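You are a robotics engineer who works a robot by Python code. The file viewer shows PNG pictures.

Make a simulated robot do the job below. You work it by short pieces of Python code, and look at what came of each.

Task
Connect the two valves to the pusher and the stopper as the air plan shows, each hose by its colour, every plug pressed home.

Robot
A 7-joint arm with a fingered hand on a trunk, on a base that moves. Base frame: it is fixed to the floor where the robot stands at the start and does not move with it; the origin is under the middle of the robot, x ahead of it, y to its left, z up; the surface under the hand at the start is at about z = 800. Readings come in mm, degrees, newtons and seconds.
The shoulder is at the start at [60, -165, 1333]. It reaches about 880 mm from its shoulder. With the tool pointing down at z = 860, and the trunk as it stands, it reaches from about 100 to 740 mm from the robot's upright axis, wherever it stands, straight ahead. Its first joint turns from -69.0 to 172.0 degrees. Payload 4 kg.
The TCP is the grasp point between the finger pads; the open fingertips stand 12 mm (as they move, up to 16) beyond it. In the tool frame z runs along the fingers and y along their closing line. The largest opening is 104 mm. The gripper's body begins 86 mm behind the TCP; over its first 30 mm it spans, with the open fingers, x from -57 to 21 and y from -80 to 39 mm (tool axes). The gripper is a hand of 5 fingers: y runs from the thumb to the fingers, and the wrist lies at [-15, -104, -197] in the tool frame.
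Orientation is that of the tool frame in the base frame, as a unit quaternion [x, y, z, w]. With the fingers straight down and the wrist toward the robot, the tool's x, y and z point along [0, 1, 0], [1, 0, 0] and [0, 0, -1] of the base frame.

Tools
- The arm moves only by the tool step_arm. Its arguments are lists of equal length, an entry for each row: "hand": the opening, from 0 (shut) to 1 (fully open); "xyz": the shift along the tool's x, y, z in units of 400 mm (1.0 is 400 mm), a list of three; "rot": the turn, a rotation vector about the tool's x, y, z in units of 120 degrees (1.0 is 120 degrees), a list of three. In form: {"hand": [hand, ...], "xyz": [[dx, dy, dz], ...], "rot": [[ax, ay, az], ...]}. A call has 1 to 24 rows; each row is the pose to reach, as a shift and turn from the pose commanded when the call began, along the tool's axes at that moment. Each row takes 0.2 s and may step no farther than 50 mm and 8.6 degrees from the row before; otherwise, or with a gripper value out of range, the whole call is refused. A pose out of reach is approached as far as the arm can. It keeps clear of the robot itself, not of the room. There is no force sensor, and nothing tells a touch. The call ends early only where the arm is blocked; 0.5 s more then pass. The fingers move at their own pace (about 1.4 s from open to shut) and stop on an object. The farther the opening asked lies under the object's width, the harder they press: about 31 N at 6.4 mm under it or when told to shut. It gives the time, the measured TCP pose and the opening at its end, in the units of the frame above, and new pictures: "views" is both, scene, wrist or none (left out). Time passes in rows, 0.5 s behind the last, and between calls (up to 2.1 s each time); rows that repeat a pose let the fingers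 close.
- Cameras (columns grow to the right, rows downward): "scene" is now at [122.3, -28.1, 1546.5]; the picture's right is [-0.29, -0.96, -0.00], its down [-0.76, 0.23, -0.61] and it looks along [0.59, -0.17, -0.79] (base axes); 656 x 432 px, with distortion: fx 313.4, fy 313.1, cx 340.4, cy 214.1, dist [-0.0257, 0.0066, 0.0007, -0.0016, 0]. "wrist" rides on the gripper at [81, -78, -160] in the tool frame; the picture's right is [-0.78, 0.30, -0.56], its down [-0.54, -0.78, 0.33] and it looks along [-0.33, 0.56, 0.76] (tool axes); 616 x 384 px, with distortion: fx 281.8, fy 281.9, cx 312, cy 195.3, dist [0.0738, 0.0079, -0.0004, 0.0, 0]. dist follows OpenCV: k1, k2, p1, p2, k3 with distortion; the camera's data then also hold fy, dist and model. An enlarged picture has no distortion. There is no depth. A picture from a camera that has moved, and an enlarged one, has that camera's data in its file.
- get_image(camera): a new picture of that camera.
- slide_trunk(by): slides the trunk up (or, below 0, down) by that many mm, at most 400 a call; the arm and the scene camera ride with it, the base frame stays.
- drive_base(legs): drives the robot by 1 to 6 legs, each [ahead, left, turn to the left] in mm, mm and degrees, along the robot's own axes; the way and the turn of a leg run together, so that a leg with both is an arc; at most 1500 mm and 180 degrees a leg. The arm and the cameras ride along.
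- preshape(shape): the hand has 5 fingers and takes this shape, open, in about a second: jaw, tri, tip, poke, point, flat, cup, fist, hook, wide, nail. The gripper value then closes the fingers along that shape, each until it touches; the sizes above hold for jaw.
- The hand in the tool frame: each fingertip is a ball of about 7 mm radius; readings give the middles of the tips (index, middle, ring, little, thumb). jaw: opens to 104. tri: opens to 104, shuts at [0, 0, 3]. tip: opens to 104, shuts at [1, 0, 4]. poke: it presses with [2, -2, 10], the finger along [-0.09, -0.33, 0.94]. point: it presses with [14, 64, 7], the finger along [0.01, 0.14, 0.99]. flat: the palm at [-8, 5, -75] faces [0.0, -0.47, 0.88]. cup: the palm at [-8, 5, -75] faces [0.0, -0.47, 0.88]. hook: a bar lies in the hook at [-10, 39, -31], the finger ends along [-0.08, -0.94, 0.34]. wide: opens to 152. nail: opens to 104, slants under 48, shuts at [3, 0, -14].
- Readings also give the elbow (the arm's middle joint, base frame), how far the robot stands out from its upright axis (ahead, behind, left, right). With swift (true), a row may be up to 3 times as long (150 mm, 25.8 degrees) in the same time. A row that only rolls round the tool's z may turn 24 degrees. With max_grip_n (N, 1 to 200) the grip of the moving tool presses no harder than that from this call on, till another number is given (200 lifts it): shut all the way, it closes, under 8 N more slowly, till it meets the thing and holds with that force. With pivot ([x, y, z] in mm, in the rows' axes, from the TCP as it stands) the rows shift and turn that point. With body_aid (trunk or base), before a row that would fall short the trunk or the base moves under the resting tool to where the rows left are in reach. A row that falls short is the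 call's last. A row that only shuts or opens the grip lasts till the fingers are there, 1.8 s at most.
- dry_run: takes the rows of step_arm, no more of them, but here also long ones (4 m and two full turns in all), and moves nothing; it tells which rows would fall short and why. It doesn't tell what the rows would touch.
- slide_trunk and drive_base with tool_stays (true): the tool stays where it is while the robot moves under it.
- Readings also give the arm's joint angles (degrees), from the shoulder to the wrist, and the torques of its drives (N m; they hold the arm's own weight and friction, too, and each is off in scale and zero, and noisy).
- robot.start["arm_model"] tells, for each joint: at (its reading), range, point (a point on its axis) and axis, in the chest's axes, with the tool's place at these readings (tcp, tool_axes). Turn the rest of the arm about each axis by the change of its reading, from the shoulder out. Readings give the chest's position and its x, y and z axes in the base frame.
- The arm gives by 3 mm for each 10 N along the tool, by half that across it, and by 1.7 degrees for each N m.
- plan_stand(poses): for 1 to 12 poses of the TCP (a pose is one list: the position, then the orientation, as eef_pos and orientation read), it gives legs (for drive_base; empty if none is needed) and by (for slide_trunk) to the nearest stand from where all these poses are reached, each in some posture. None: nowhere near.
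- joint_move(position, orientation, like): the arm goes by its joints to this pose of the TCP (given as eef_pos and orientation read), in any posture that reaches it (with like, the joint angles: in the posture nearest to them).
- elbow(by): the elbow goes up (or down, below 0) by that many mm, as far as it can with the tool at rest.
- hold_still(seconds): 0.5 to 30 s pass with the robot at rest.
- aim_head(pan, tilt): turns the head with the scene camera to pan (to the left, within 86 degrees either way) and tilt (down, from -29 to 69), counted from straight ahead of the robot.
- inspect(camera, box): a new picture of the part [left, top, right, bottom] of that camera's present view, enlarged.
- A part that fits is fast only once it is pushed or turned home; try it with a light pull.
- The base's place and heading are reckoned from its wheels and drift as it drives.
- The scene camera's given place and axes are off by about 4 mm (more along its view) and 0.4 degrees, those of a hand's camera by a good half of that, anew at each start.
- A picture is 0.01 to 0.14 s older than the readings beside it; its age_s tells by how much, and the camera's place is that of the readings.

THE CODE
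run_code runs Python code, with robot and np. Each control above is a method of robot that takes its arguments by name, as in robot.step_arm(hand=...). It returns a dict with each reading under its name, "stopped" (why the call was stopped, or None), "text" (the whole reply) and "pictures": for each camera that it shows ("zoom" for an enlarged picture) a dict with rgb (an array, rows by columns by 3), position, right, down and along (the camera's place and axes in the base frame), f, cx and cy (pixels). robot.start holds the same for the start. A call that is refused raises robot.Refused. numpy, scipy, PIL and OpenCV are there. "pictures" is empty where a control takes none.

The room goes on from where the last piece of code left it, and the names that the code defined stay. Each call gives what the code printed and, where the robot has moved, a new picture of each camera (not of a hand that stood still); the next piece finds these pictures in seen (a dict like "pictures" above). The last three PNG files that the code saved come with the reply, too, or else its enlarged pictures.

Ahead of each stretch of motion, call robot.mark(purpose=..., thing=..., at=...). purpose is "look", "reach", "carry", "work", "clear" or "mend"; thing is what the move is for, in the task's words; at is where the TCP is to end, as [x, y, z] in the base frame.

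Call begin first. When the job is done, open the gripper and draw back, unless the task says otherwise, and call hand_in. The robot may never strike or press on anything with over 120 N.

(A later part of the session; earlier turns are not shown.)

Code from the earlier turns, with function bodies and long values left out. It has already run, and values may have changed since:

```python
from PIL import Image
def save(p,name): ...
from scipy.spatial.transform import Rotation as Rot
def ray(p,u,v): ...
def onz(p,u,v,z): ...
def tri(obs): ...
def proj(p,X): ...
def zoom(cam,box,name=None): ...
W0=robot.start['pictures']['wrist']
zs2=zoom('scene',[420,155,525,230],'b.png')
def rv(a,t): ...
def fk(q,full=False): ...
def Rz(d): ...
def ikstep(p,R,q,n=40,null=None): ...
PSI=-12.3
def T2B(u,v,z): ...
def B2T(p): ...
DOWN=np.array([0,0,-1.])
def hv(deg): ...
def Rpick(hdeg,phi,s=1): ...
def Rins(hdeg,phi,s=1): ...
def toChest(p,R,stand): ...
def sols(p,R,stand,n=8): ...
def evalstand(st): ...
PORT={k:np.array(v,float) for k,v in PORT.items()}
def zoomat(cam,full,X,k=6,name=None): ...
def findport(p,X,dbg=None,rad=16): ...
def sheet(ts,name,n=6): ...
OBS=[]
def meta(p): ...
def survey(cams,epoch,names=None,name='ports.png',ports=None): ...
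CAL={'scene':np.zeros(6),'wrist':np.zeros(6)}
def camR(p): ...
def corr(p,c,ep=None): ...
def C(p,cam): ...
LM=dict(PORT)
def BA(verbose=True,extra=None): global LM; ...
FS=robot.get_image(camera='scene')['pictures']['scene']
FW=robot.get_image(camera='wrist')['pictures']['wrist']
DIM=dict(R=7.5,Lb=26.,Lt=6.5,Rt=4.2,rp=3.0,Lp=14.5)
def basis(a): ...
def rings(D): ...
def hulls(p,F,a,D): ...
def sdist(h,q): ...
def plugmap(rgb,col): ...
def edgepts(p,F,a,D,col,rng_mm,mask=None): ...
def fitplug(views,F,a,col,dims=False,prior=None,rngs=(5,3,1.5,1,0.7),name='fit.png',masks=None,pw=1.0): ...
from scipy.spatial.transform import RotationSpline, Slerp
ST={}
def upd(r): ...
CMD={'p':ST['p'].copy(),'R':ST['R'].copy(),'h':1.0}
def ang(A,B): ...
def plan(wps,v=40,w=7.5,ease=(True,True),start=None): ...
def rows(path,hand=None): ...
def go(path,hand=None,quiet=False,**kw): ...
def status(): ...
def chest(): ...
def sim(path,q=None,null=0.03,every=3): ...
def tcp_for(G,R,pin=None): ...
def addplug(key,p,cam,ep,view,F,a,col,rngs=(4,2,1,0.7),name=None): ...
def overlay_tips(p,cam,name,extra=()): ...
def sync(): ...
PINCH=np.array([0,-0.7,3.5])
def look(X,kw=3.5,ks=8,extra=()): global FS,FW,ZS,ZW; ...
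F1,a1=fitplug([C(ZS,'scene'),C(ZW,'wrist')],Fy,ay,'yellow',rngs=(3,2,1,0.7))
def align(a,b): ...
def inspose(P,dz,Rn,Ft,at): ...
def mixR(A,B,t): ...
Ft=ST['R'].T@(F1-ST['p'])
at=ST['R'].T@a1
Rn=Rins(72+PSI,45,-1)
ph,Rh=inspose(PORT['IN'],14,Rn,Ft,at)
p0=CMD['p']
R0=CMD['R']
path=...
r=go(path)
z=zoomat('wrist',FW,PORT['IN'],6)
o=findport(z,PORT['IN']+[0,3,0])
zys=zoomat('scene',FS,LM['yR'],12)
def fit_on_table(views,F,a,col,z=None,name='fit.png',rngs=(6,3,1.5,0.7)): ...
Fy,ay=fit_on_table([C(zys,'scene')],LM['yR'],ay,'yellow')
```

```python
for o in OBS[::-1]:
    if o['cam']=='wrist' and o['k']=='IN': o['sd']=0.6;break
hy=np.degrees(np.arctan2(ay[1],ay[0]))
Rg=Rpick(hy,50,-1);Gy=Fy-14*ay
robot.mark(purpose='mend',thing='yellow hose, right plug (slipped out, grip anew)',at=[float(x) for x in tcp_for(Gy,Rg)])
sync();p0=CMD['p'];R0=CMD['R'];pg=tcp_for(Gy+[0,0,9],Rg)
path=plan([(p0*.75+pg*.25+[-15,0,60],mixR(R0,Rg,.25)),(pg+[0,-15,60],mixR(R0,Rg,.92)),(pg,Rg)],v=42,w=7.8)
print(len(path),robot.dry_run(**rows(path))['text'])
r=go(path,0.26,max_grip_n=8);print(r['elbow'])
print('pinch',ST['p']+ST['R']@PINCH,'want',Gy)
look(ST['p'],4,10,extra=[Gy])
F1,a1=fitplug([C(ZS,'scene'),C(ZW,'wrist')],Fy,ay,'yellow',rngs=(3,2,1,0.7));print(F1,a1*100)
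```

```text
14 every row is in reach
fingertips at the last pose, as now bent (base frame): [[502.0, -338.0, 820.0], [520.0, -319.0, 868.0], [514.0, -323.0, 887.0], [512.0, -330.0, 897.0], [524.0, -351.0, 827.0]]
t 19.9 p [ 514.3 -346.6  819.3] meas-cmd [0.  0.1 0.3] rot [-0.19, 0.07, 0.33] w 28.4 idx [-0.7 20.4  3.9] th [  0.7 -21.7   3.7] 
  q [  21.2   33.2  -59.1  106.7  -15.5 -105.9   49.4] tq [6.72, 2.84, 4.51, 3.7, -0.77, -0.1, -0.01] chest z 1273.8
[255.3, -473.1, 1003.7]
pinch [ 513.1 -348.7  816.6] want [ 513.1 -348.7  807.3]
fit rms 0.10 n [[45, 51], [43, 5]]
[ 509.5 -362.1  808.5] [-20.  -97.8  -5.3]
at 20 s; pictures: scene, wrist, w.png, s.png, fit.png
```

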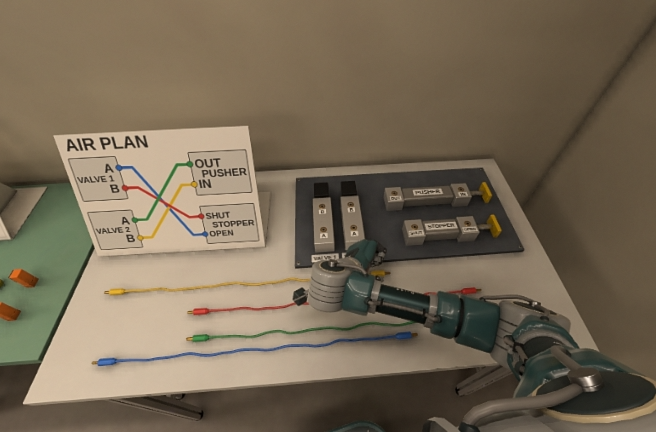

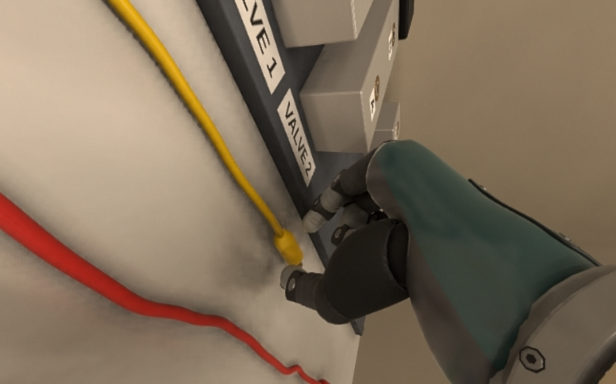

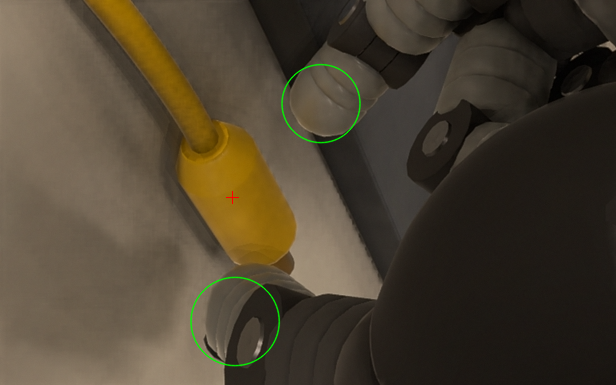

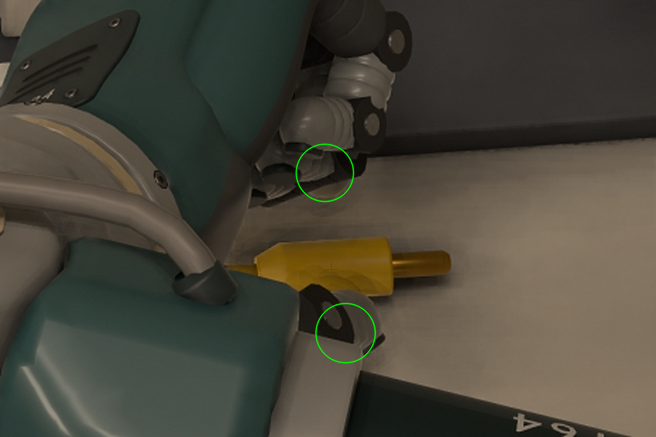

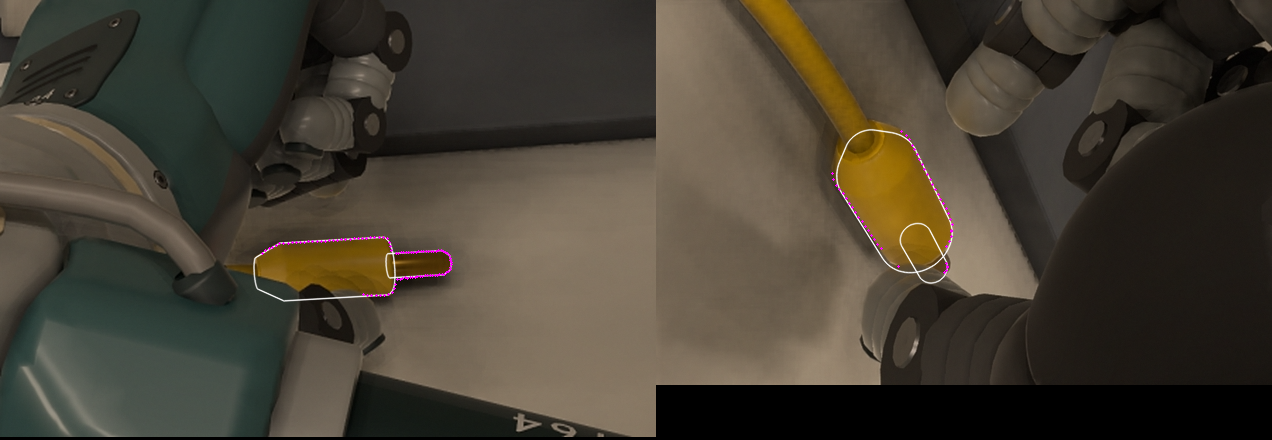

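```python
p=CMD['p']+[0,0,-10.6]
r=go([(CMD['p']+[0,0,-6],CMD['R']),(CMD['p']+[0,0,-9.5],CMD['R']),(p,CMD['R'])])
print('pinch',ST['p']+ST['R']@PINCH)
r=go([(p,CMD['R'])],[0.0],max_grip_n=8)
print('tips',ST['p']+ST['tips'][[0,4]]@ST['R'].T)
look(ST['p'],5,12,extra=[Gy])
F1,a1=fitplug([C(ZS,'scene'),C(ZW,'wrist')],Fy,ay,'yellow',rngs=(3,2,1,0.7));print(F1,a1*100)
print('tool',ST['R'].T@(F1-ST['p']),ST['R'].T@a1*100)
```

```text
t 21.0 p [ 513.4 -346.2  811.9] meas-cmd [-0.9  0.5  3.5] rot [-0.23, -0.29, 0.28] w 26.2 idx [-0.7 20.4  3.9] th [  0.7 -21.7   3.7] 
  q [  20.7   32.9  -59.3  105.3  -16.1 -104.6   50.2] tq [6.29, 2.2, 3.67, 3.19, -0.43, 0.61, 0.15] chest z 1272.0
pinch [ 512.2 -348.3  809.2]
t 22.0 p [ 514.7 -347.2  812.6] meas-cmd [ 0.4 -0.5  4.2] rot [-0.16, -0.38, 0.31] w 6.5 idx [-0.4 12.4  5.3] th [  0.  -13.9   3.1] 
  q [  20.8   32.9  -59.2  105.3  -16.2 -104.6   50.1] tq [5.2, 2.03, 2.92, 3.0, 0.05, -0.31, 0.05] chest z 1272.1
tips [[ 526.  -353.5  808.9]
 [ 500.7 -346.1  810.1]]
fit rms 0.07 n [[44, 52], [45, 0]]
[ 512.  -363.4  806.3] [-23.  -97.3   0.6]
tool [-8.5  0.8 15.4] [-76.9  -1.4  63.9]
at 22 s; pictures: scene, wrist, w.png, s.png, fit.png
```

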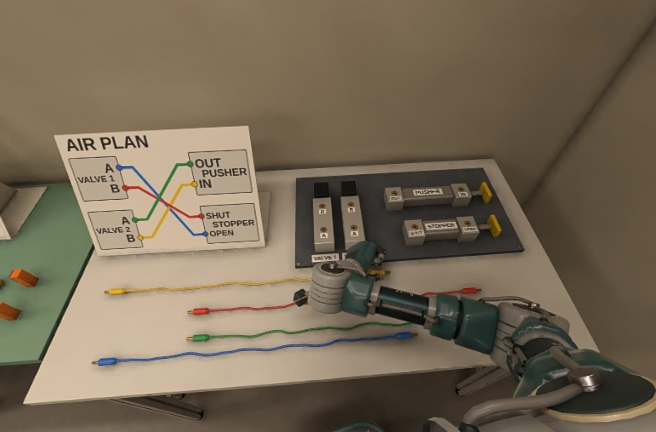

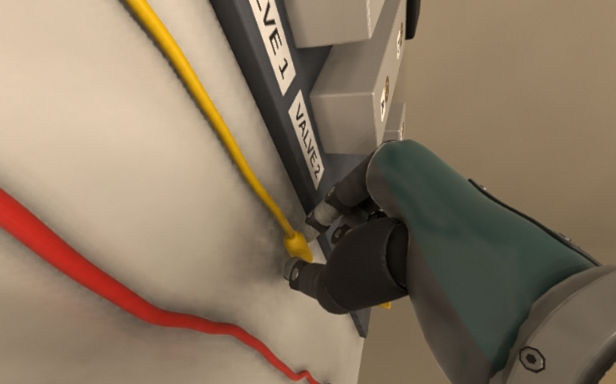

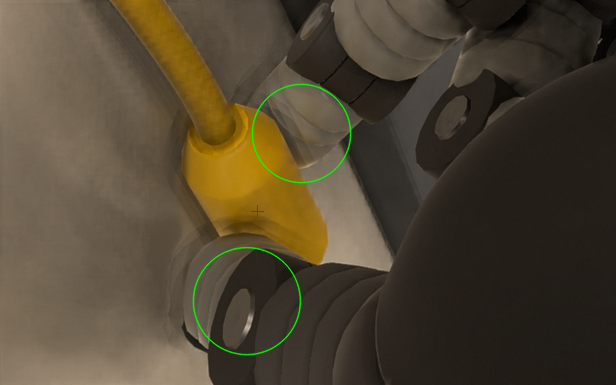

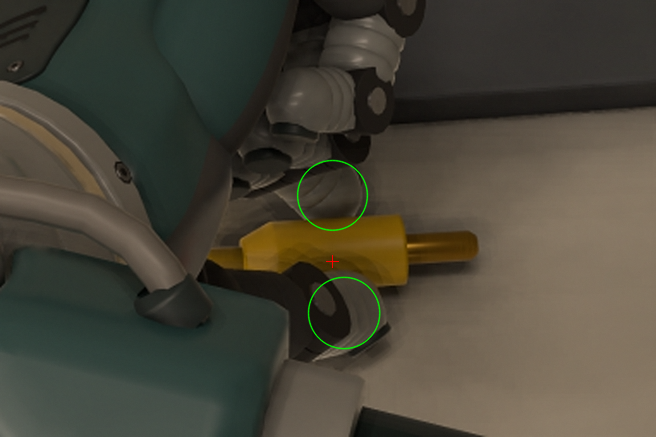

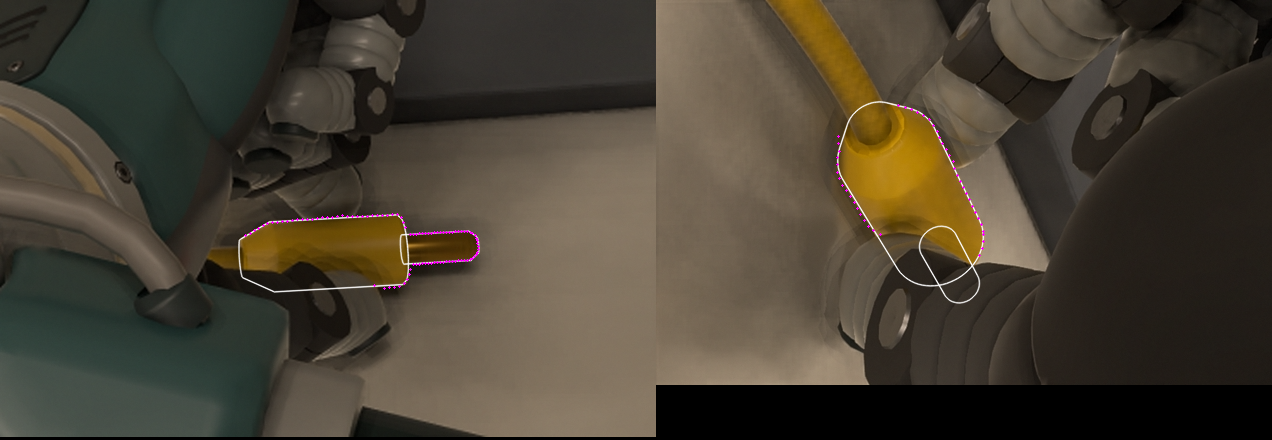

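```python
robot.mark(purpose='carry',thing='yellow hose plug to pusher IN',at=[665,-648,870])
p=CMD['p'].copy()
r=go([(p+[0,0,d],CMD['R']) for d in (4,10,18,26,30)])
look(ST['p'],5,12)
F1,a1=fitplug([C(ZS,'scene'),C(ZW,'wrist')],ST['p']+ST['R']@np.array([-8.5,.8,15.4]),ay,'yellow',rngs=(5,3,2,1,0.7));print(F1,a1*100)
print('tool',ST['R'].T@(F1-ST['p']),ST['R'].T@a1*100)
```

```text
t 23.5 p [ 512.  -347.5  840. ] meas-cmd [-2.3 -0.8  1.6] rot [-0.04, -0.19, 0.16] w 7.8 idx [0.7 9.3 6.2] th [ -0.1 -14.9   3. ] 
  q [  21.6   34.   -57.8  110.   -14.9 -108.2   47.5] tq [7.24, 2.95, 4.51, 3.67, -0.65, -0.18, -0.02] chest z 1272.0
fit rms 0.08 n [[44, 51], [33, 0]]
[ 508.7 -363.2  837.2] [-18.5 -98.3  -0.3]
tool [-10.5   0.2  12.5] [-76.4   3.4  64.4]
at 24 s; pictures: scene, wrist, w.png, s.png, fit.png
```

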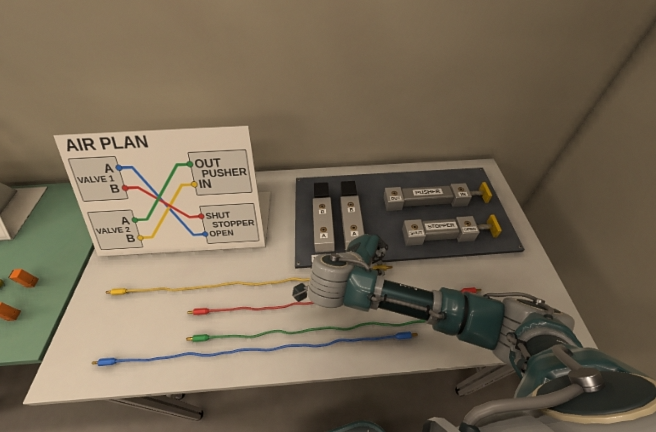

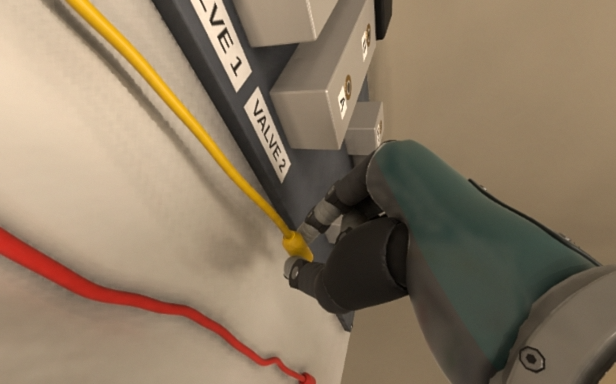

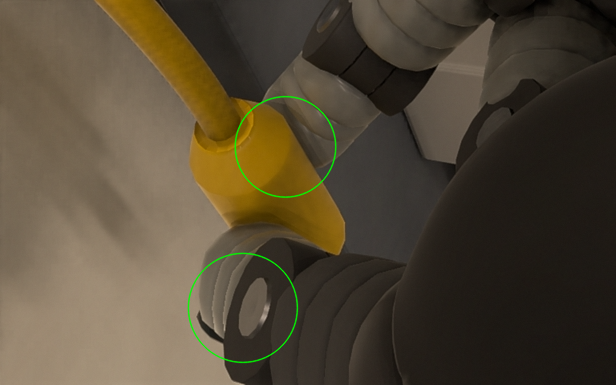

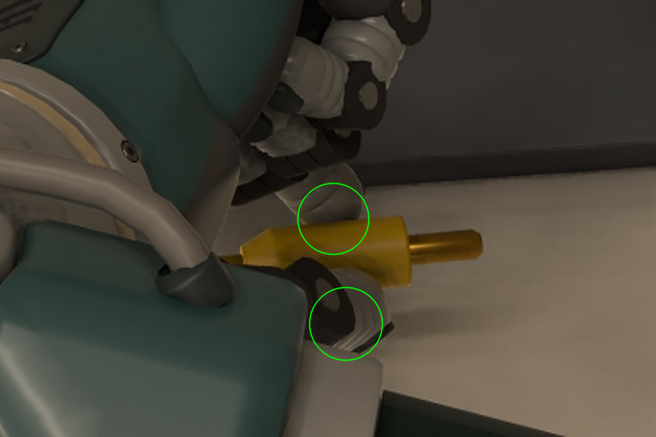

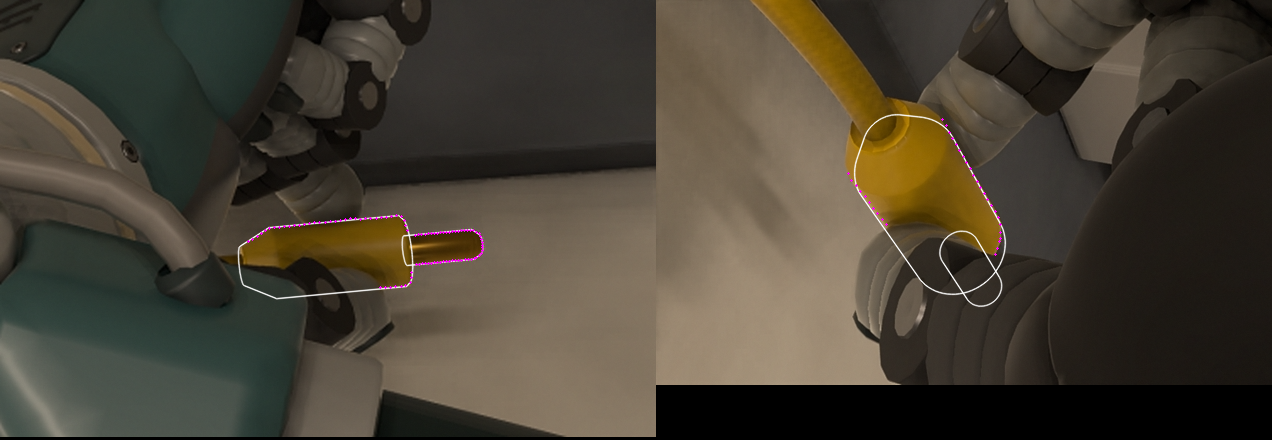

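```python
Ft=np.array([-10,0.5,13.5]);at=np.array([-.765,0.015,.644]);at/=np.linalg.norm(at)
Rn=Rins(72+PSI,50,-1)
ph,Rh=inspose(PORT['IN'],16,Rn,Ft,at)
p0=CMD['p'];R0=CMD['R']
path=plan([(p0+[0,-12,35],mixR(R0,Rh,.06)),(p0*.62+ph*.38+[-15,0,90],mixR(R0,Rh,.45)),(ph+[-8,20,45],mixR(R0,Rh,.95)),(ph,Rh)],v=30,w=6.5)
print(len(path))
r=go(path);print(r['elbow'])
look(ST['p']+ST['R']@Ft,5,10,extra=[PORT['IN']])
```

```text
18
t 28.2 p [ 664.  -648.6  900.9] meas-cmd [-0.6  0.2  1.1] rot [-0.17, 0.09, 0.26] w 0.0 idx [1.9 4.6 4. ] th [-0.2 -4.9  2.5] 
  q [ 17.8  51.9  -1.6  51.6 103.9 -47.2  -6.4] tq [6.92, 11.48, 5.1, 3.41, 0.46, 0.58, -0.03] chest z 1273.7
[223.2, -565.3, 1078.6]
at 28 s; pictures: scene, wrist, w.png, s.png
```

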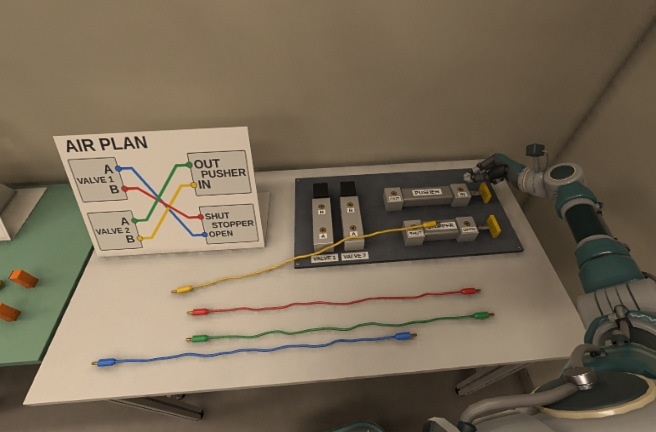

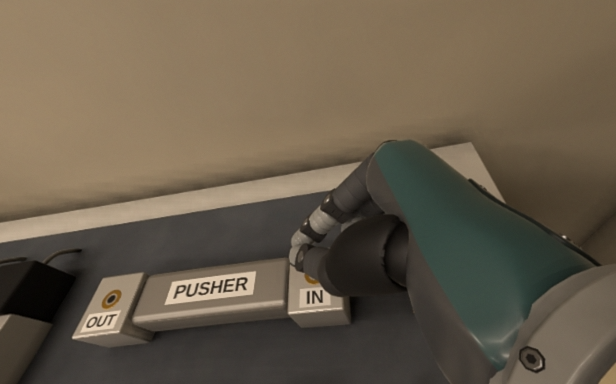

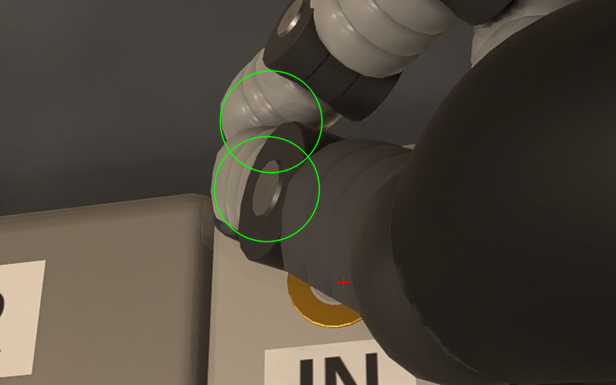

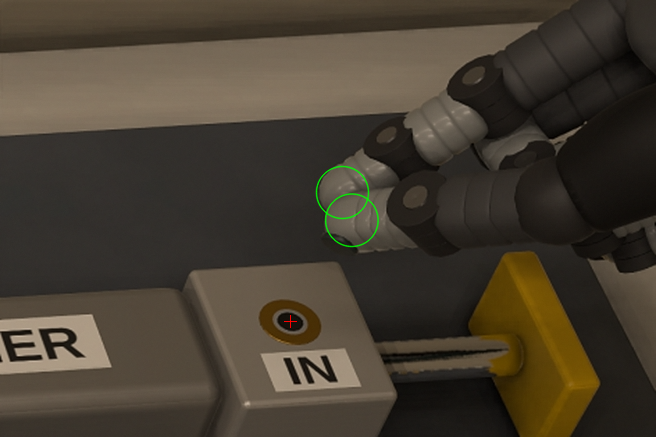

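```python
survey(['scene','wrist'],1,name=None) if False else None
X=onz(C(FS,'scene'),431,224,856);print(X,B2T(X))
za=zoomat('scene',FS,X,7,'a.png')
zoom('scene',[160,200,380,320],'b.png')
zoom('scene',[450,135,570,215],'c.png')
```

```text
[ 581.5 -512.4  856. ] [ 677.3 -376.7  856. ]
at 28 s; pictures: a.png, b.png, c.png
```

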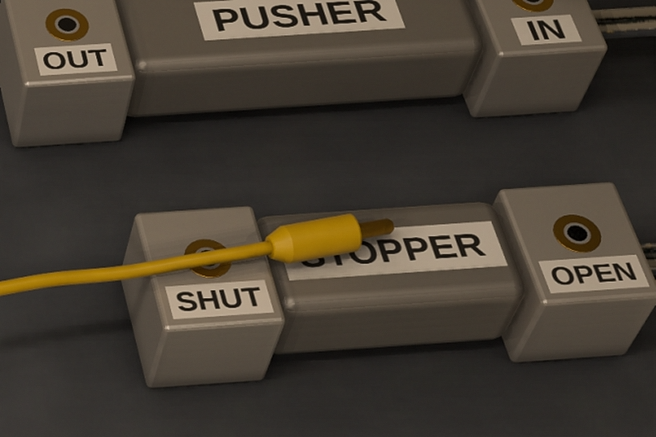

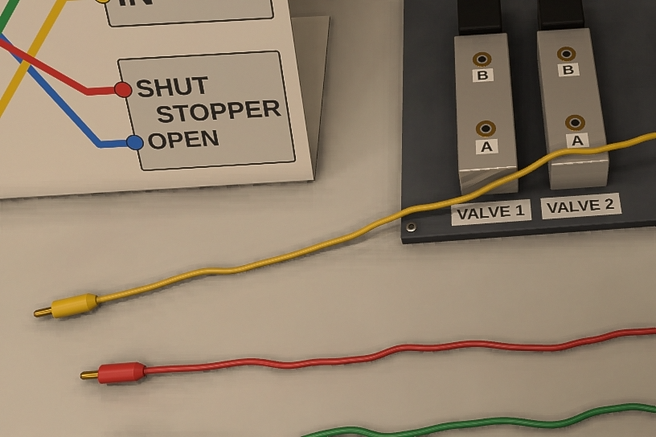

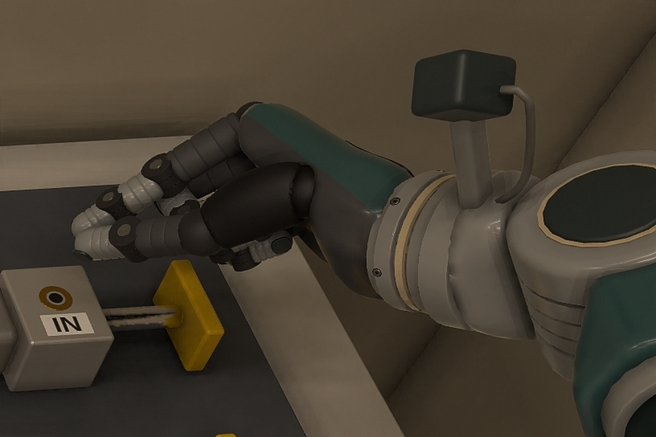

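```python
Fy,ay=fit_on_table([C(za,'scene')],onz(C(za,'scene'),360,231,856.5),hv(-95),'yellow',z=856.5,name=None);print(Fy,ay*100,B2T(Fy))
hy=np.degrees(np.arctan2(ay[1],ay[0]))
Rg=Rpick(hy,52,-1);Gy=Fy-13*ay
robot.mark(purpose='mend',thing='yellow hose plug lying on the stopper (grip anew)',at=[float(x) for x in tcp_for(Gy,Rg)])
r=robot.preshape(shape='nail');upd(r);CMD['h']=1.0;status();print(ST['tips'])
sync();p0=CMD['p'];R0=CMD['R'];pg=tcp_for(Gy+[0,0,22],Rg)
path=plan([(p0*.5+pg*.5+[0,0,50],mixR(R0,Rg,.5)),(pg,Rg)],v=42,w=7.8)
print(len(path),robot.dry_run(**rows(path))['text'])
r=go(path,0.26,max_grip_n=5);print(r['elbow'],ST['tips'])
look(ST['p'],4,8,extra=[Gy])
```

```text
fit rms 0.10 n [[58, 46]]
[ 580.1 -521.8  856.6] [ -8.7 -99.6   0.2] [ 678.  -386.3  856.6]
t 29.1 p [ 664.  -648.8  901. ] meas-cmd [-0.6  0.   1.2] rot [0.12, 0.08, 0.28] w 95.5 idx [ 0.3 54.4  3.8] th [  0.7 -55.5   3.1] 
  q [ 17.8  51.9  -1.6  51.6 103.8 -47.2  -6.4] tq [7.41, 10.97, 4.95, 3.42, 0.52, 0.47, -0.06] chest z 1273.7
[[  0.3  54.4   3.8]
 [-10.   -2.7 -48. ]
 [-25.9  -7.4 -58.7]
 [-36.4  -7.8 -63.4]
 [  0.7 -55.5   3.1]]
14 every row is in reach
fingertips at the last pose, as now bent (base frame): [[640.0, -514.0, 879.0], [581.0, -484.0, 924.0], [577.0, -489.0, 943.0], [576.0, -495.0, 953.0], [524.0, -503.0, 879.0]]
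t 33.1 p [ 583.7 -506.6  880.1] meas-cmd [ 1.6  0.2 -1.2] rot [-0.33, -0.06, -0.18] w 27.2 idx [  2.6  21.1 -14.4] th [  1.1 -22.  -14.7] 
  q [ 19.3  53.3 -40.4 107.3   0.8 -81.8  35.2] tq [7.74, 6.45, 5.87, 3.03, -0.78, 0.2, -0.01] chest z 1274.7
[224.6, -567.2, 1076.0] [[  2.6  21.1 -14.4]
 [ -8.7  -3.8 -46.8]
 [-24.9  -6.4 -54.9]
 [-37.1  -7.8 -61.2]
 [  1.1 -22.  -14.7]]
at 33 s; pictures: scene, wrist, w.png, s.png
```

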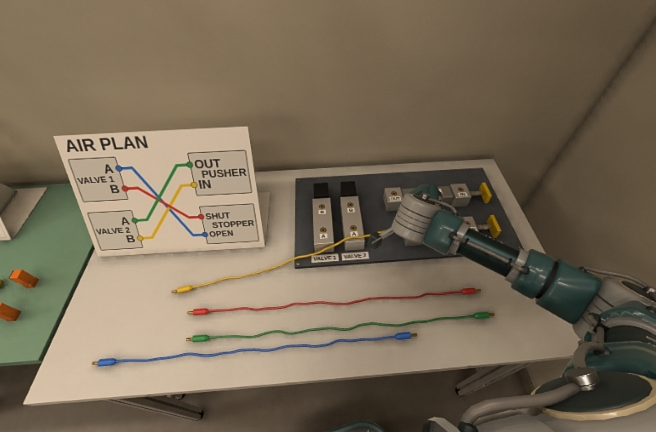

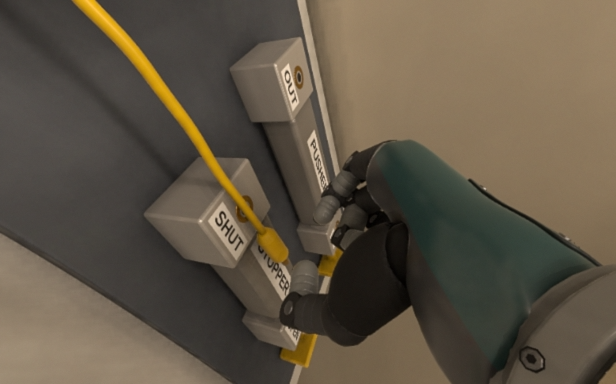

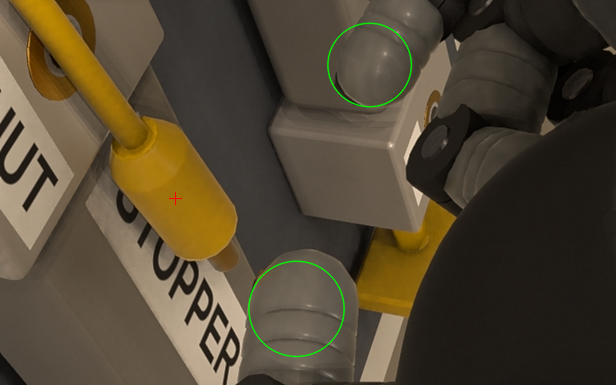

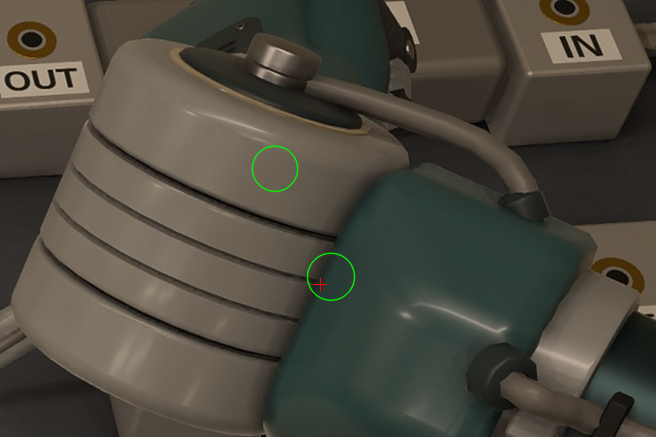

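```python
pa=zoom('wrist',[290,150,390,240],'a.png');pb=zoom('wrist',[255,245,365,335],'b.png')
survey(['wrist'],1,names=['OUT','IN'])
```

```text
wrist [('OUT', 18.5)]
at 33 s; pictures: a.png, b.png, ports.png
```

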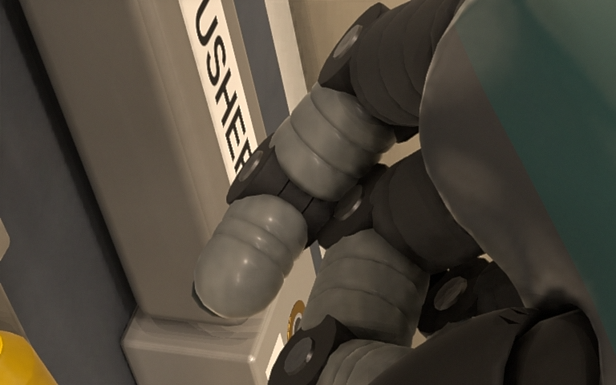

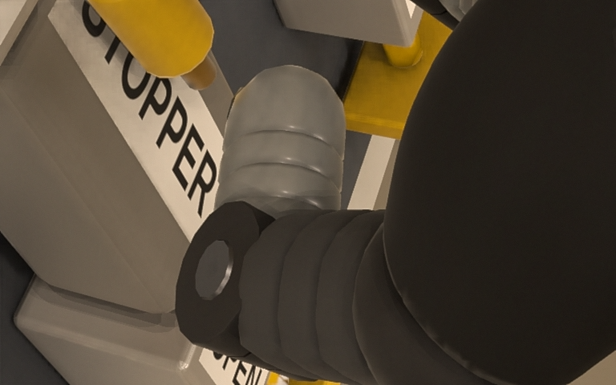

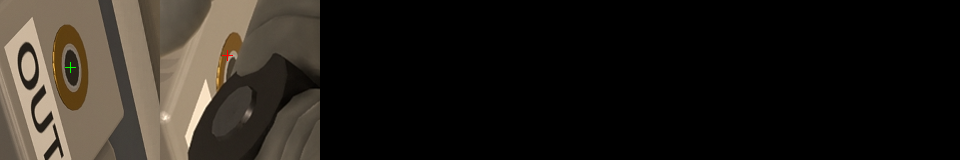

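```python
def toolray(p,u,v,x):
    o,d=ray(C(p,'wrist'),u,v);o=ST['R'].T@(o-ST['p']);d=ST['R'].T@d
    return o+d*(x-o[0])/d[0]
print('thumb IP',toolray(pb,213,268,10),'tip',toolray(pb,285,122,1.1))
print('idx DIP',toolray(pa,255,165,10),'PIP',toolray(pa,347,42,11.5),'tip',toolray(pa,240,275,2.6))
print('mid DIP',toolray(pa,300,360,-2),'mid PIP',toolray(pa,348,203,-2))
BA(extra=lambda s,w,L:[(L['yR'][2]-L['gR'][2])/0.3]);
```

```text
thumb IP [ 10.  -44.7 -27.3] tip [  1.1 -21.  -15.9]
idx DIP [ 10.   33.1 -25.3] PIP [ 11.5  47.6 -43.5] tip [  2.6  19.4 -18.2]
mid DIP [ -2.    2.5 -34.1] mid PIP [ -2.   29.9 -34.8]
scene [ 1.61 -2.31 -0.24  0.17 -0.11 -0.17] [1.55 1.46 2.17 0.09 0.09 0.08]
wrist [ 1.2  -0.11  3.23 -0.15  0.09 -0.15] [0.59 1.18 1.54 0.09 0.08 0.08]
ep [-1.24 -1.58  0.15]
rms 0.06454760492281121 view noise [0.07 0.11 0.09 0.04 0.02 0.03]
IN [ 666.6  -645.14  852.14] [1.47 0.65 0.54] [ 788.73 -488.33  852.14]
OPEN [ 558.41 -601.79  852.12] [1.43 0.66 0.54] [ 673.79 -469.02  852.12]
OUT [ 705.29 -463.33  852.17] [1.46 0.9  0.52] [ 787.8  -302.45  852.17]
SHUT [ 586.62 -468.81  852.13] [1.42 0.84 0.52] [ 673.03 -333.08  852.13]
V1A [ 643.62 -249.    852.1 ] [1.49 1.19 0.55] [ 681.89 -106.18  852.1 ]
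V1B [ 716.91 -264.57  852.19] [1.51 1.19 0.56] [ 756.81 -105.78  852.19]
V2A [ 627.98 -322.28  852.2 ] [1.46 1.07 0.53] [ 682.22 -181.11  852.2 ]
V2B [ 701.34 -337.87  852.11] [1.47 1.07 0.54] [ 757.21 -180.71  852.11]
gR [ 348.1  -547.01  806.79] [1.53 0.73 0.57] [ 456.64 -460.3   806.79]
yR [ 509.58 -358.03  806.82] [1.48 1.   0.53] [ 574.16 -241.25  806.82]
at 33 s; pictures: none, as the robot has not moved
```

```python
Fy,ay=fitplug([C(za,'scene'),C(ZW,'wrist')],Fy,ay,'yellow',rngs=(4,2,1,0.7),name=None);print(Fy,ay*100,B2T(Fy))
NAIL=np.array([1.8,-0.4,-15.5])
Gy=Fy-12*ay;Gy[2]=856.5
cur=ST['p']+ST['R']@NAIL;print(cur,Gy)
p=CMD['p']+(Gy-cur)
path=plan([(p+[0,0,12],CMD['R']),(p,CMD['R'])],v=12)
r=go(path,0.21)
print('pinch',ST['p']+ST['R']@NAIL,'tips',ST['p']+ST['tips'][[0,4]]@ST['R'].T)
look(ST['p']+ST['R']@NAIL,4,8,extra=[Gy])
```

```text
fit rms 0.14 n [[56, 46], [55, 11]]
[ 579.8 -521.8  856.1] [ -7.2 -99.7  -3.5] [ 677.6 -386.4  856.1]
[ 584.3 -495.6  891.1] [ 580.6 -509.9  856.5]
t 34.5 p [ 578.8 -521.7  848.3] meas-cmd [ 0.3 -0.6  1.6] rot [-0.33, -0.06, -0.18] w 23.2 idx [  2.7  17.4 -14. ] th [  1.7 -18.9 -14.8] 
  q [ 17.4  53.6 -41.9 103.   -1.1 -76.5  38.2] tq [6.64, 6.35, 5.3, 2.52, -0.5, 0.36, 0.03] chest z 1274.8
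pinch [ 579.4 -510.7  859.3] tips [[ 597.1 -512.5  857.6]
 [ 560.9 -509.5  858.8]]
at 34 s; pictures: scene, wrist, w.png, s.png
```

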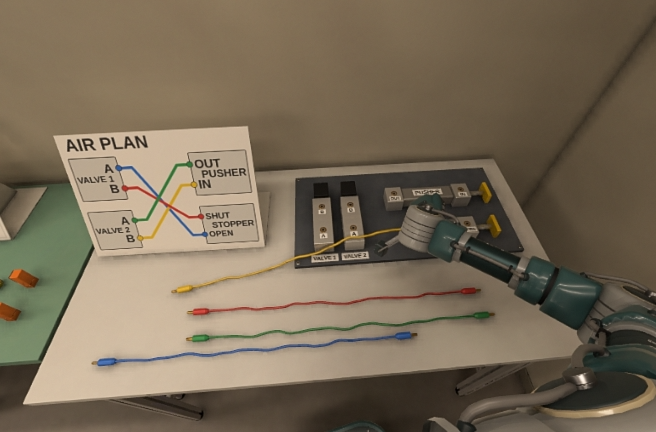

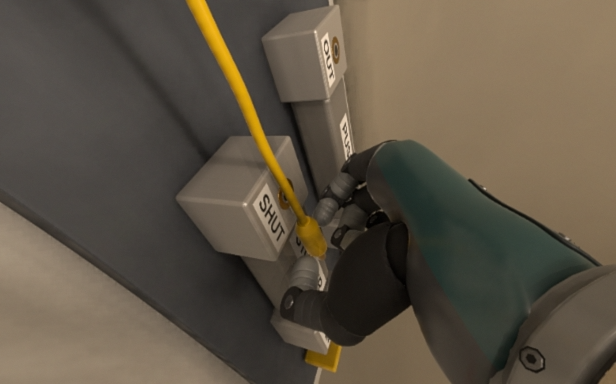

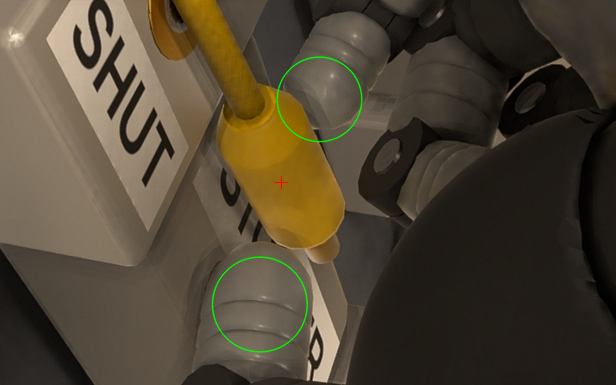

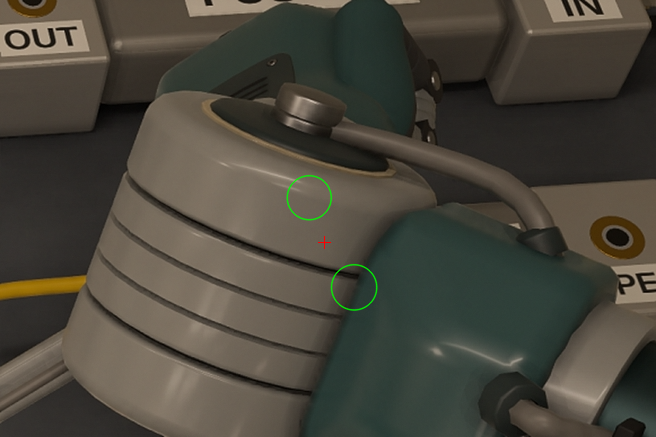

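```python
p=CMD['p'].copy()
r=go([(p,CMD['R'])],[0.0],max_grip_n=5)
look(ST['p']+ST['R']@NAIL,5,8,extra=[Gy]);Image.open('w.png').save('a.png')
r=go([(p+[0,0,d],CMD['R']) for d in (5,12,20,25)])
look(ST['p']+ST['R']@NAIL,5,8)
import os;os.remove('s.png')
```

```text
t 35.2 p [ 579.6 -522.1  848.4] meas-cmd [ 1.1 -1.   1.7] rot [-0.26, -0.14, -0.16] w 12.4 idx [  4.1  12.4 -14.6] th [  1.5 -13.7 -14.5] 
  q [ 17.4  53.6 -41.9 103.   -1.  -76.4  38.2] tq [5.99, 6.5, 4.91, 2.53, -0.28, -0.1, 0.04] chest z 1274.8
t 36.6 p [ 579.6 -521.2  870. ] meas-cmd [ 1.1 -0.1 -1.7] rot [-0.33, -0.06, -0.18] w 10.2 idx [  4.1  12.4 -14.6] th [  2.7 -14.8 -14.8] 
  q [ 18.2  55.2 -40.7 106.2   1.2 -79.   36.6] tq [7.09, 7.33, 6.32, 2.72, -0.71, 0.17, -0.03] chest z 1274.8
at 37 s; pictures: scene, wrist, a.png, w.png
```

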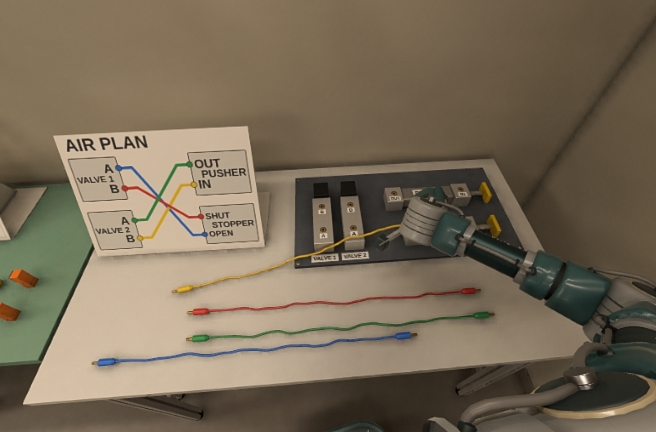

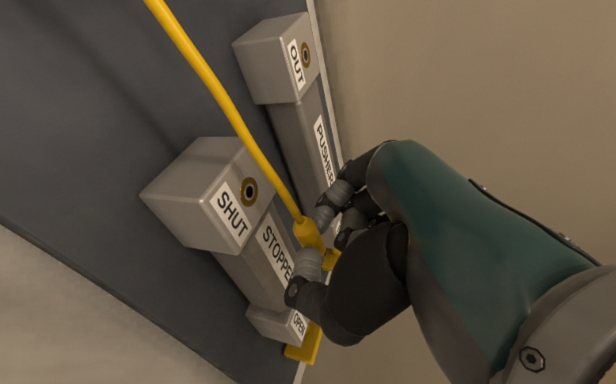

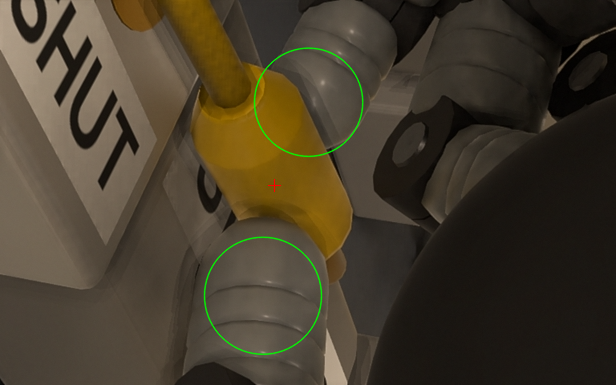

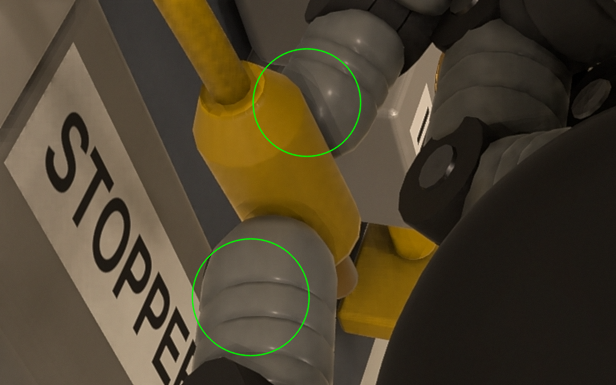

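```python
box=[265,195,365,280]
za0=zoom('wrist',box)
r=robot.hold_still(seconds=3);upd(r);status()
za1=zoom('wrist',box)
m0=plugmap(za0['rgb'],'yellow')>.5;m1=plugmap(za1['rgb'],'yellow')>.5
d=np.zeros(m0.shape+(3,),np.uint8);d[...,0]=m0*255;d[...,1]=m1*255
Image.fromarray(np.hstack([za1['rgb'],d])).save('a.png')
```

```text
t 39.6 p [ 579.8 -522.1  871.7] meas-cmd [ 1.3 -1.   0. ] rot [-0.33, -0.06, -0.18] w 10.7 idx [  3.6  11.2 -14.3] th [  2.4 -14.3 -15.2] 
  q [ 18.1  55.2 -40.6 106.2   1.2 -78.9  36.6] tq [7.08, 7.26, 6.2, 2.68, -0.77, 0.12, 0.03] chest z 1274.8
at 40 s; pictures: scene, wrist, a.png
```

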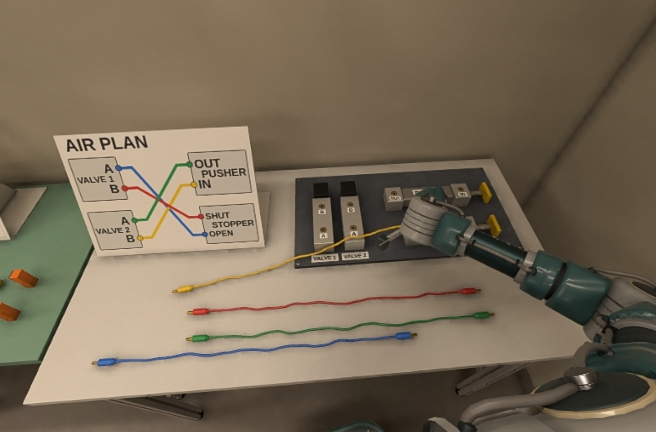

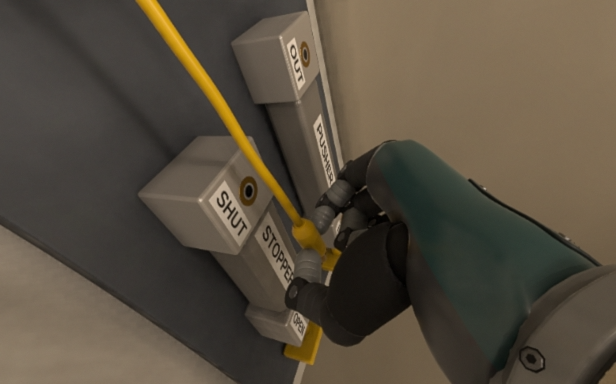

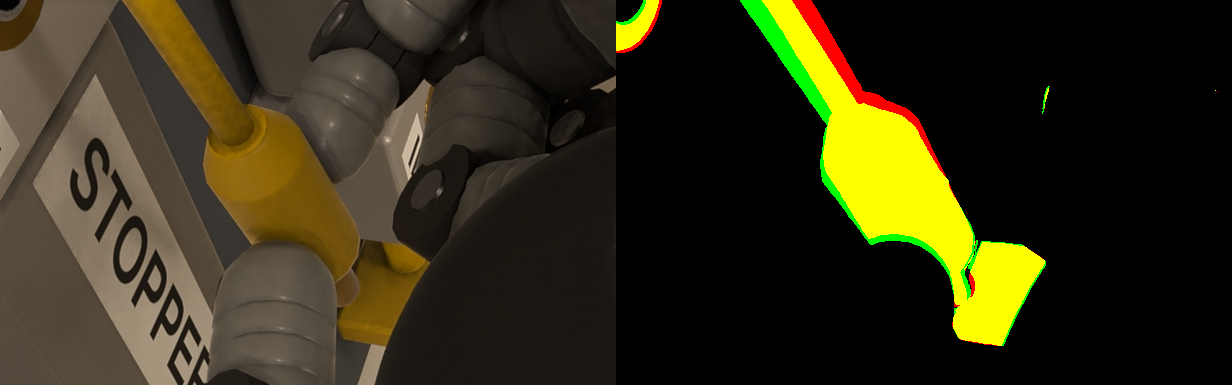

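```python
print(ST['r']['orientation'])
FW=robot.get_image(camera='wrist')['pictures']['wrist']
# nominal wrist camera in tool frame, from the start and the present reading
def cam_in_tool(p,pos,R): return R.T@(np.array(p['position'])-pos),R.T@camR(p)
c1=cam_in_tool(W0,np.array(robot.start['eef_pos']),Rot.from_quat(robot.start['orientation']).as_matrix());c2=cam_in_tool(FW,ST['p'],ST['R'])
with np.printoptions(precision=4): print(c1,c2)
CT=((c1[0]+c2[0])/2,Rot.from_matrix([c1[1],c2[1]]).mean().as_matrix())
def toolpose(pw):
    R=camR(pw)@CT[1].T;return np.array(pw['position'])-R@CT[0],R
def intool(pw):
    q=dict(pw);q.update(position=CT[0],right=CT[1][:,0],down=CT[1][:,1],along=CT[1][:,2]);return C(q,'wrist')
def wfit(z,Ft,at,col,ymid,name='fit.png',rngs=(4,2,1,0.7),along=None):
    def pr(F,a):
        t=(np.array([2.5,0,-15.])-F)@a;X=F+t*a
        return [(X[1]-ymid)*1.5,a[1]*10]
    F,a=fitplug([intool(z)],Ft,at,col,name=name,rngs=rngs,prior=pr)
    t=(np.array([2.5,0,-15.])-F)@a
    print('F',F,'a',a*100,'phi %.1f'%np.degrees(np.arctan2(abs(a[0]),a[2])),'pinch at %.1f'%t,'axis pt',F+t*a);return F,a
Ft=NAIL+13*np.array([-.79,0,.61]);at=np.array([-.79,0,.61])
Ft0,at0=wfit(za0,Ft,at,'yellow',-0.5,'a.png');Ft,at=wfit(za1,Ft0,at0,'yellow',-1.0)
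```

```text
[0.698, 0.637, -0.242, 0.222]
(array([  80.5755,  -79.373 , -159.173 ]), array([[-0.776 , -0.5332, -0.337 ],
       [ 0.2934, -0.7781,  0.5554],
       [-0.5584,  0.3321,  0.7602]])) (array([  81.8203,  -78.5562, -158.9163]), array([[-0.7765, -0.5342, -0.3341],
       [ 0.296 , -0.7774,  0.5551],
       [-0.5562,  0.3321,  0.7618]]))
fit rms 0.08 n [[43, 10]]
F [-7.4 -2.8 -6.1] a [-87.4 -17.5  45.3] phi 62.6 pinch at -13.2 axis pt [  4.1  -0.5 -12.1]
fit rms 0.12 n [[42, 12]]
F [-7.9 -3.  -5.9] a [-88.3 -14.   44.8] phi 63.1 pinch at -13.7 axis pt [  4.2  -1.1 -12. ]
at 40 s; pictures: a.png, fit.png
```

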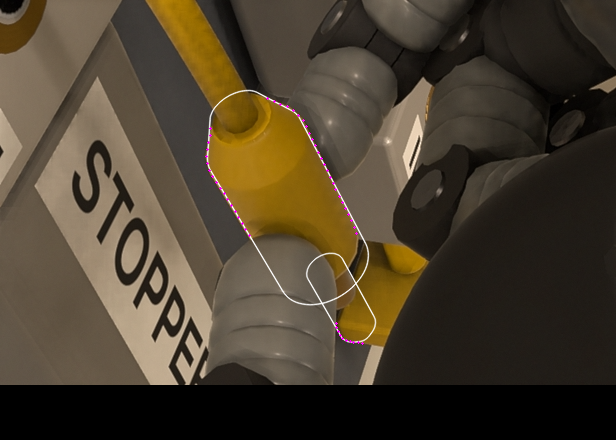

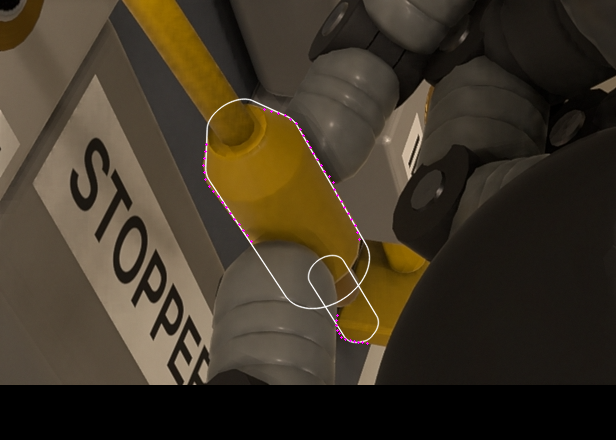

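```python
CT=(np.array([81.1,-78.5,-159.5]),CT[1])
def wfit(z,Ft,at,col,ymid,name='fit.png',rngs=(4,2,1,0.7),mask=None):
    def pr(F,a):
        t=(np.array([2.5,0,-15.])-F)@a;X=F+t*a
        return [(X[1]-ymid)*1.5,a[1]*10]
    F,a=fitplug([intool(z)],Ft,at,col,name=name,rngs=rngs,prior=pr,masks=None if mask is None else [mask])
    t=(np.array([2.5,0,-15.])-F)@a
    print('F',F,'a',a*100,'phi %.1f'%np.degrees(np.arctan2(abs(a[0]),a[2])),'pinch at %.1f'%t,'axis pt',F+t*a);return F,a
mk=np.zeros(za1['rgb'].shape[:2],bool);mk[238:,330:]=True
Ft=NAIL+13*np.array([-.79,0,.61]);at=np.array([-.79,0,.61])
Ft0,at0=wfit(za0,Ft,at,'yellow',0,'a.png',mask=mk);Ft,at=wfit(za1,Ft0,at0,'yellow',-0.5,mask=mk)
```

```text
fit rms 0.04 n [[43, 0]]
F [-4.4 -0.1 -6. ] a [-79.9  -1.2  60.2] phi 53.0 pinch at -11.0 axis pt [  4.3   0.  -12.6]
fit rms 0.05 n [[42, 0]]
F [-5.  -0.1 -6. ] a [-81.1   3.2  58.4] phi 54.2 pinch at -11.3 axis pt [  4.2  -0.5 -12.6]
at 40 s; pictures: a.png, fit.png
```

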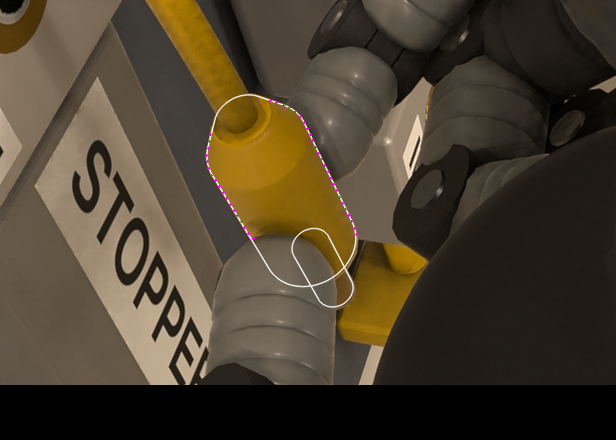

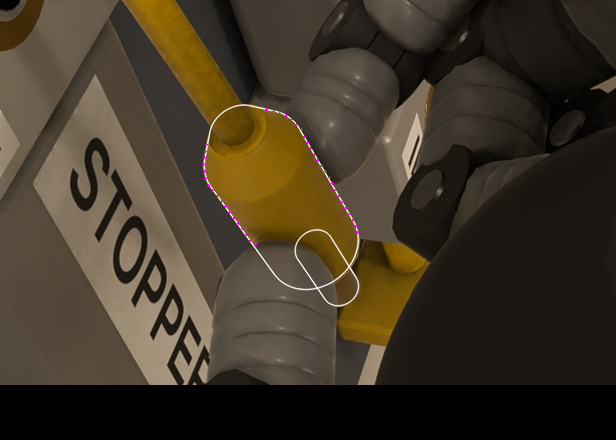

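```python
z2=corr(zs2,CAL['scene'],[-1.24,-1.58,0.15])
for z in (845,850,855,860):
    print(z,'pusher plate',B2T(onz(z2,478,83,z))-B2T(PORT['IN']),B2T(onz(z2,513,151,z))-B2T(PORT['IN']),'stopper plate',B2T(onz(z2,527,241,z))-B2T(PORT['OPEN']),B2T(onz(z2,568,319,z))-B2T(PORT['OPEN']))
print('IN block',[B2T(onz(z2,u,v,851.8))-B2T(PORT['IN']) for u,v in [(312,92),(391,87),(423,152),(341,157)]])
print(ST['tips'])
```

```text
845 pusher plate [ 27.4 -75.1  -7.1] [-24.7 -73.8  -7.1] stopper plate [ 27.4 -74.9  -7.1] [-24.2 -74.6  -7.1]
850 pusher plate [ 22.5 -71.1  -2.1] [-29.3 -69.8  -2.1] stopper plate [ 23.3 -71.1  -2.1] [-27.9 -70.8  -2.1]
855 pusher plate [ 17.6 -67.1   2.9] [-33.8 -65.8   2.9] stopper plate [ 19.2 -67.2   2.9] [-31.6 -66.9   2.9]
860 pusher plate [ 12.7 -63.1   7.9] [-38.4 -61.9   7.9] stopper plate [ 15.1 -63.4   7.9] [-35.4 -63.1   7.9]
IN block [array([20.9, 23.3, -0.3]), array([ 21.3, -21. ,  -0.3]), array([-28. , -20.5,  -0.3]), array([-28.2,  24.1,  -0.3])]
[[  3.6  11.2 -14.3]
 [ -9.4  -3.4 -52.6]
 [-25.   -7.  -60.9]
 [-36.6  -6.6 -66.9]
 [  2.4 -14.3 -15.2]]
at 40 s; pictures: none, as the robot has not moved
```

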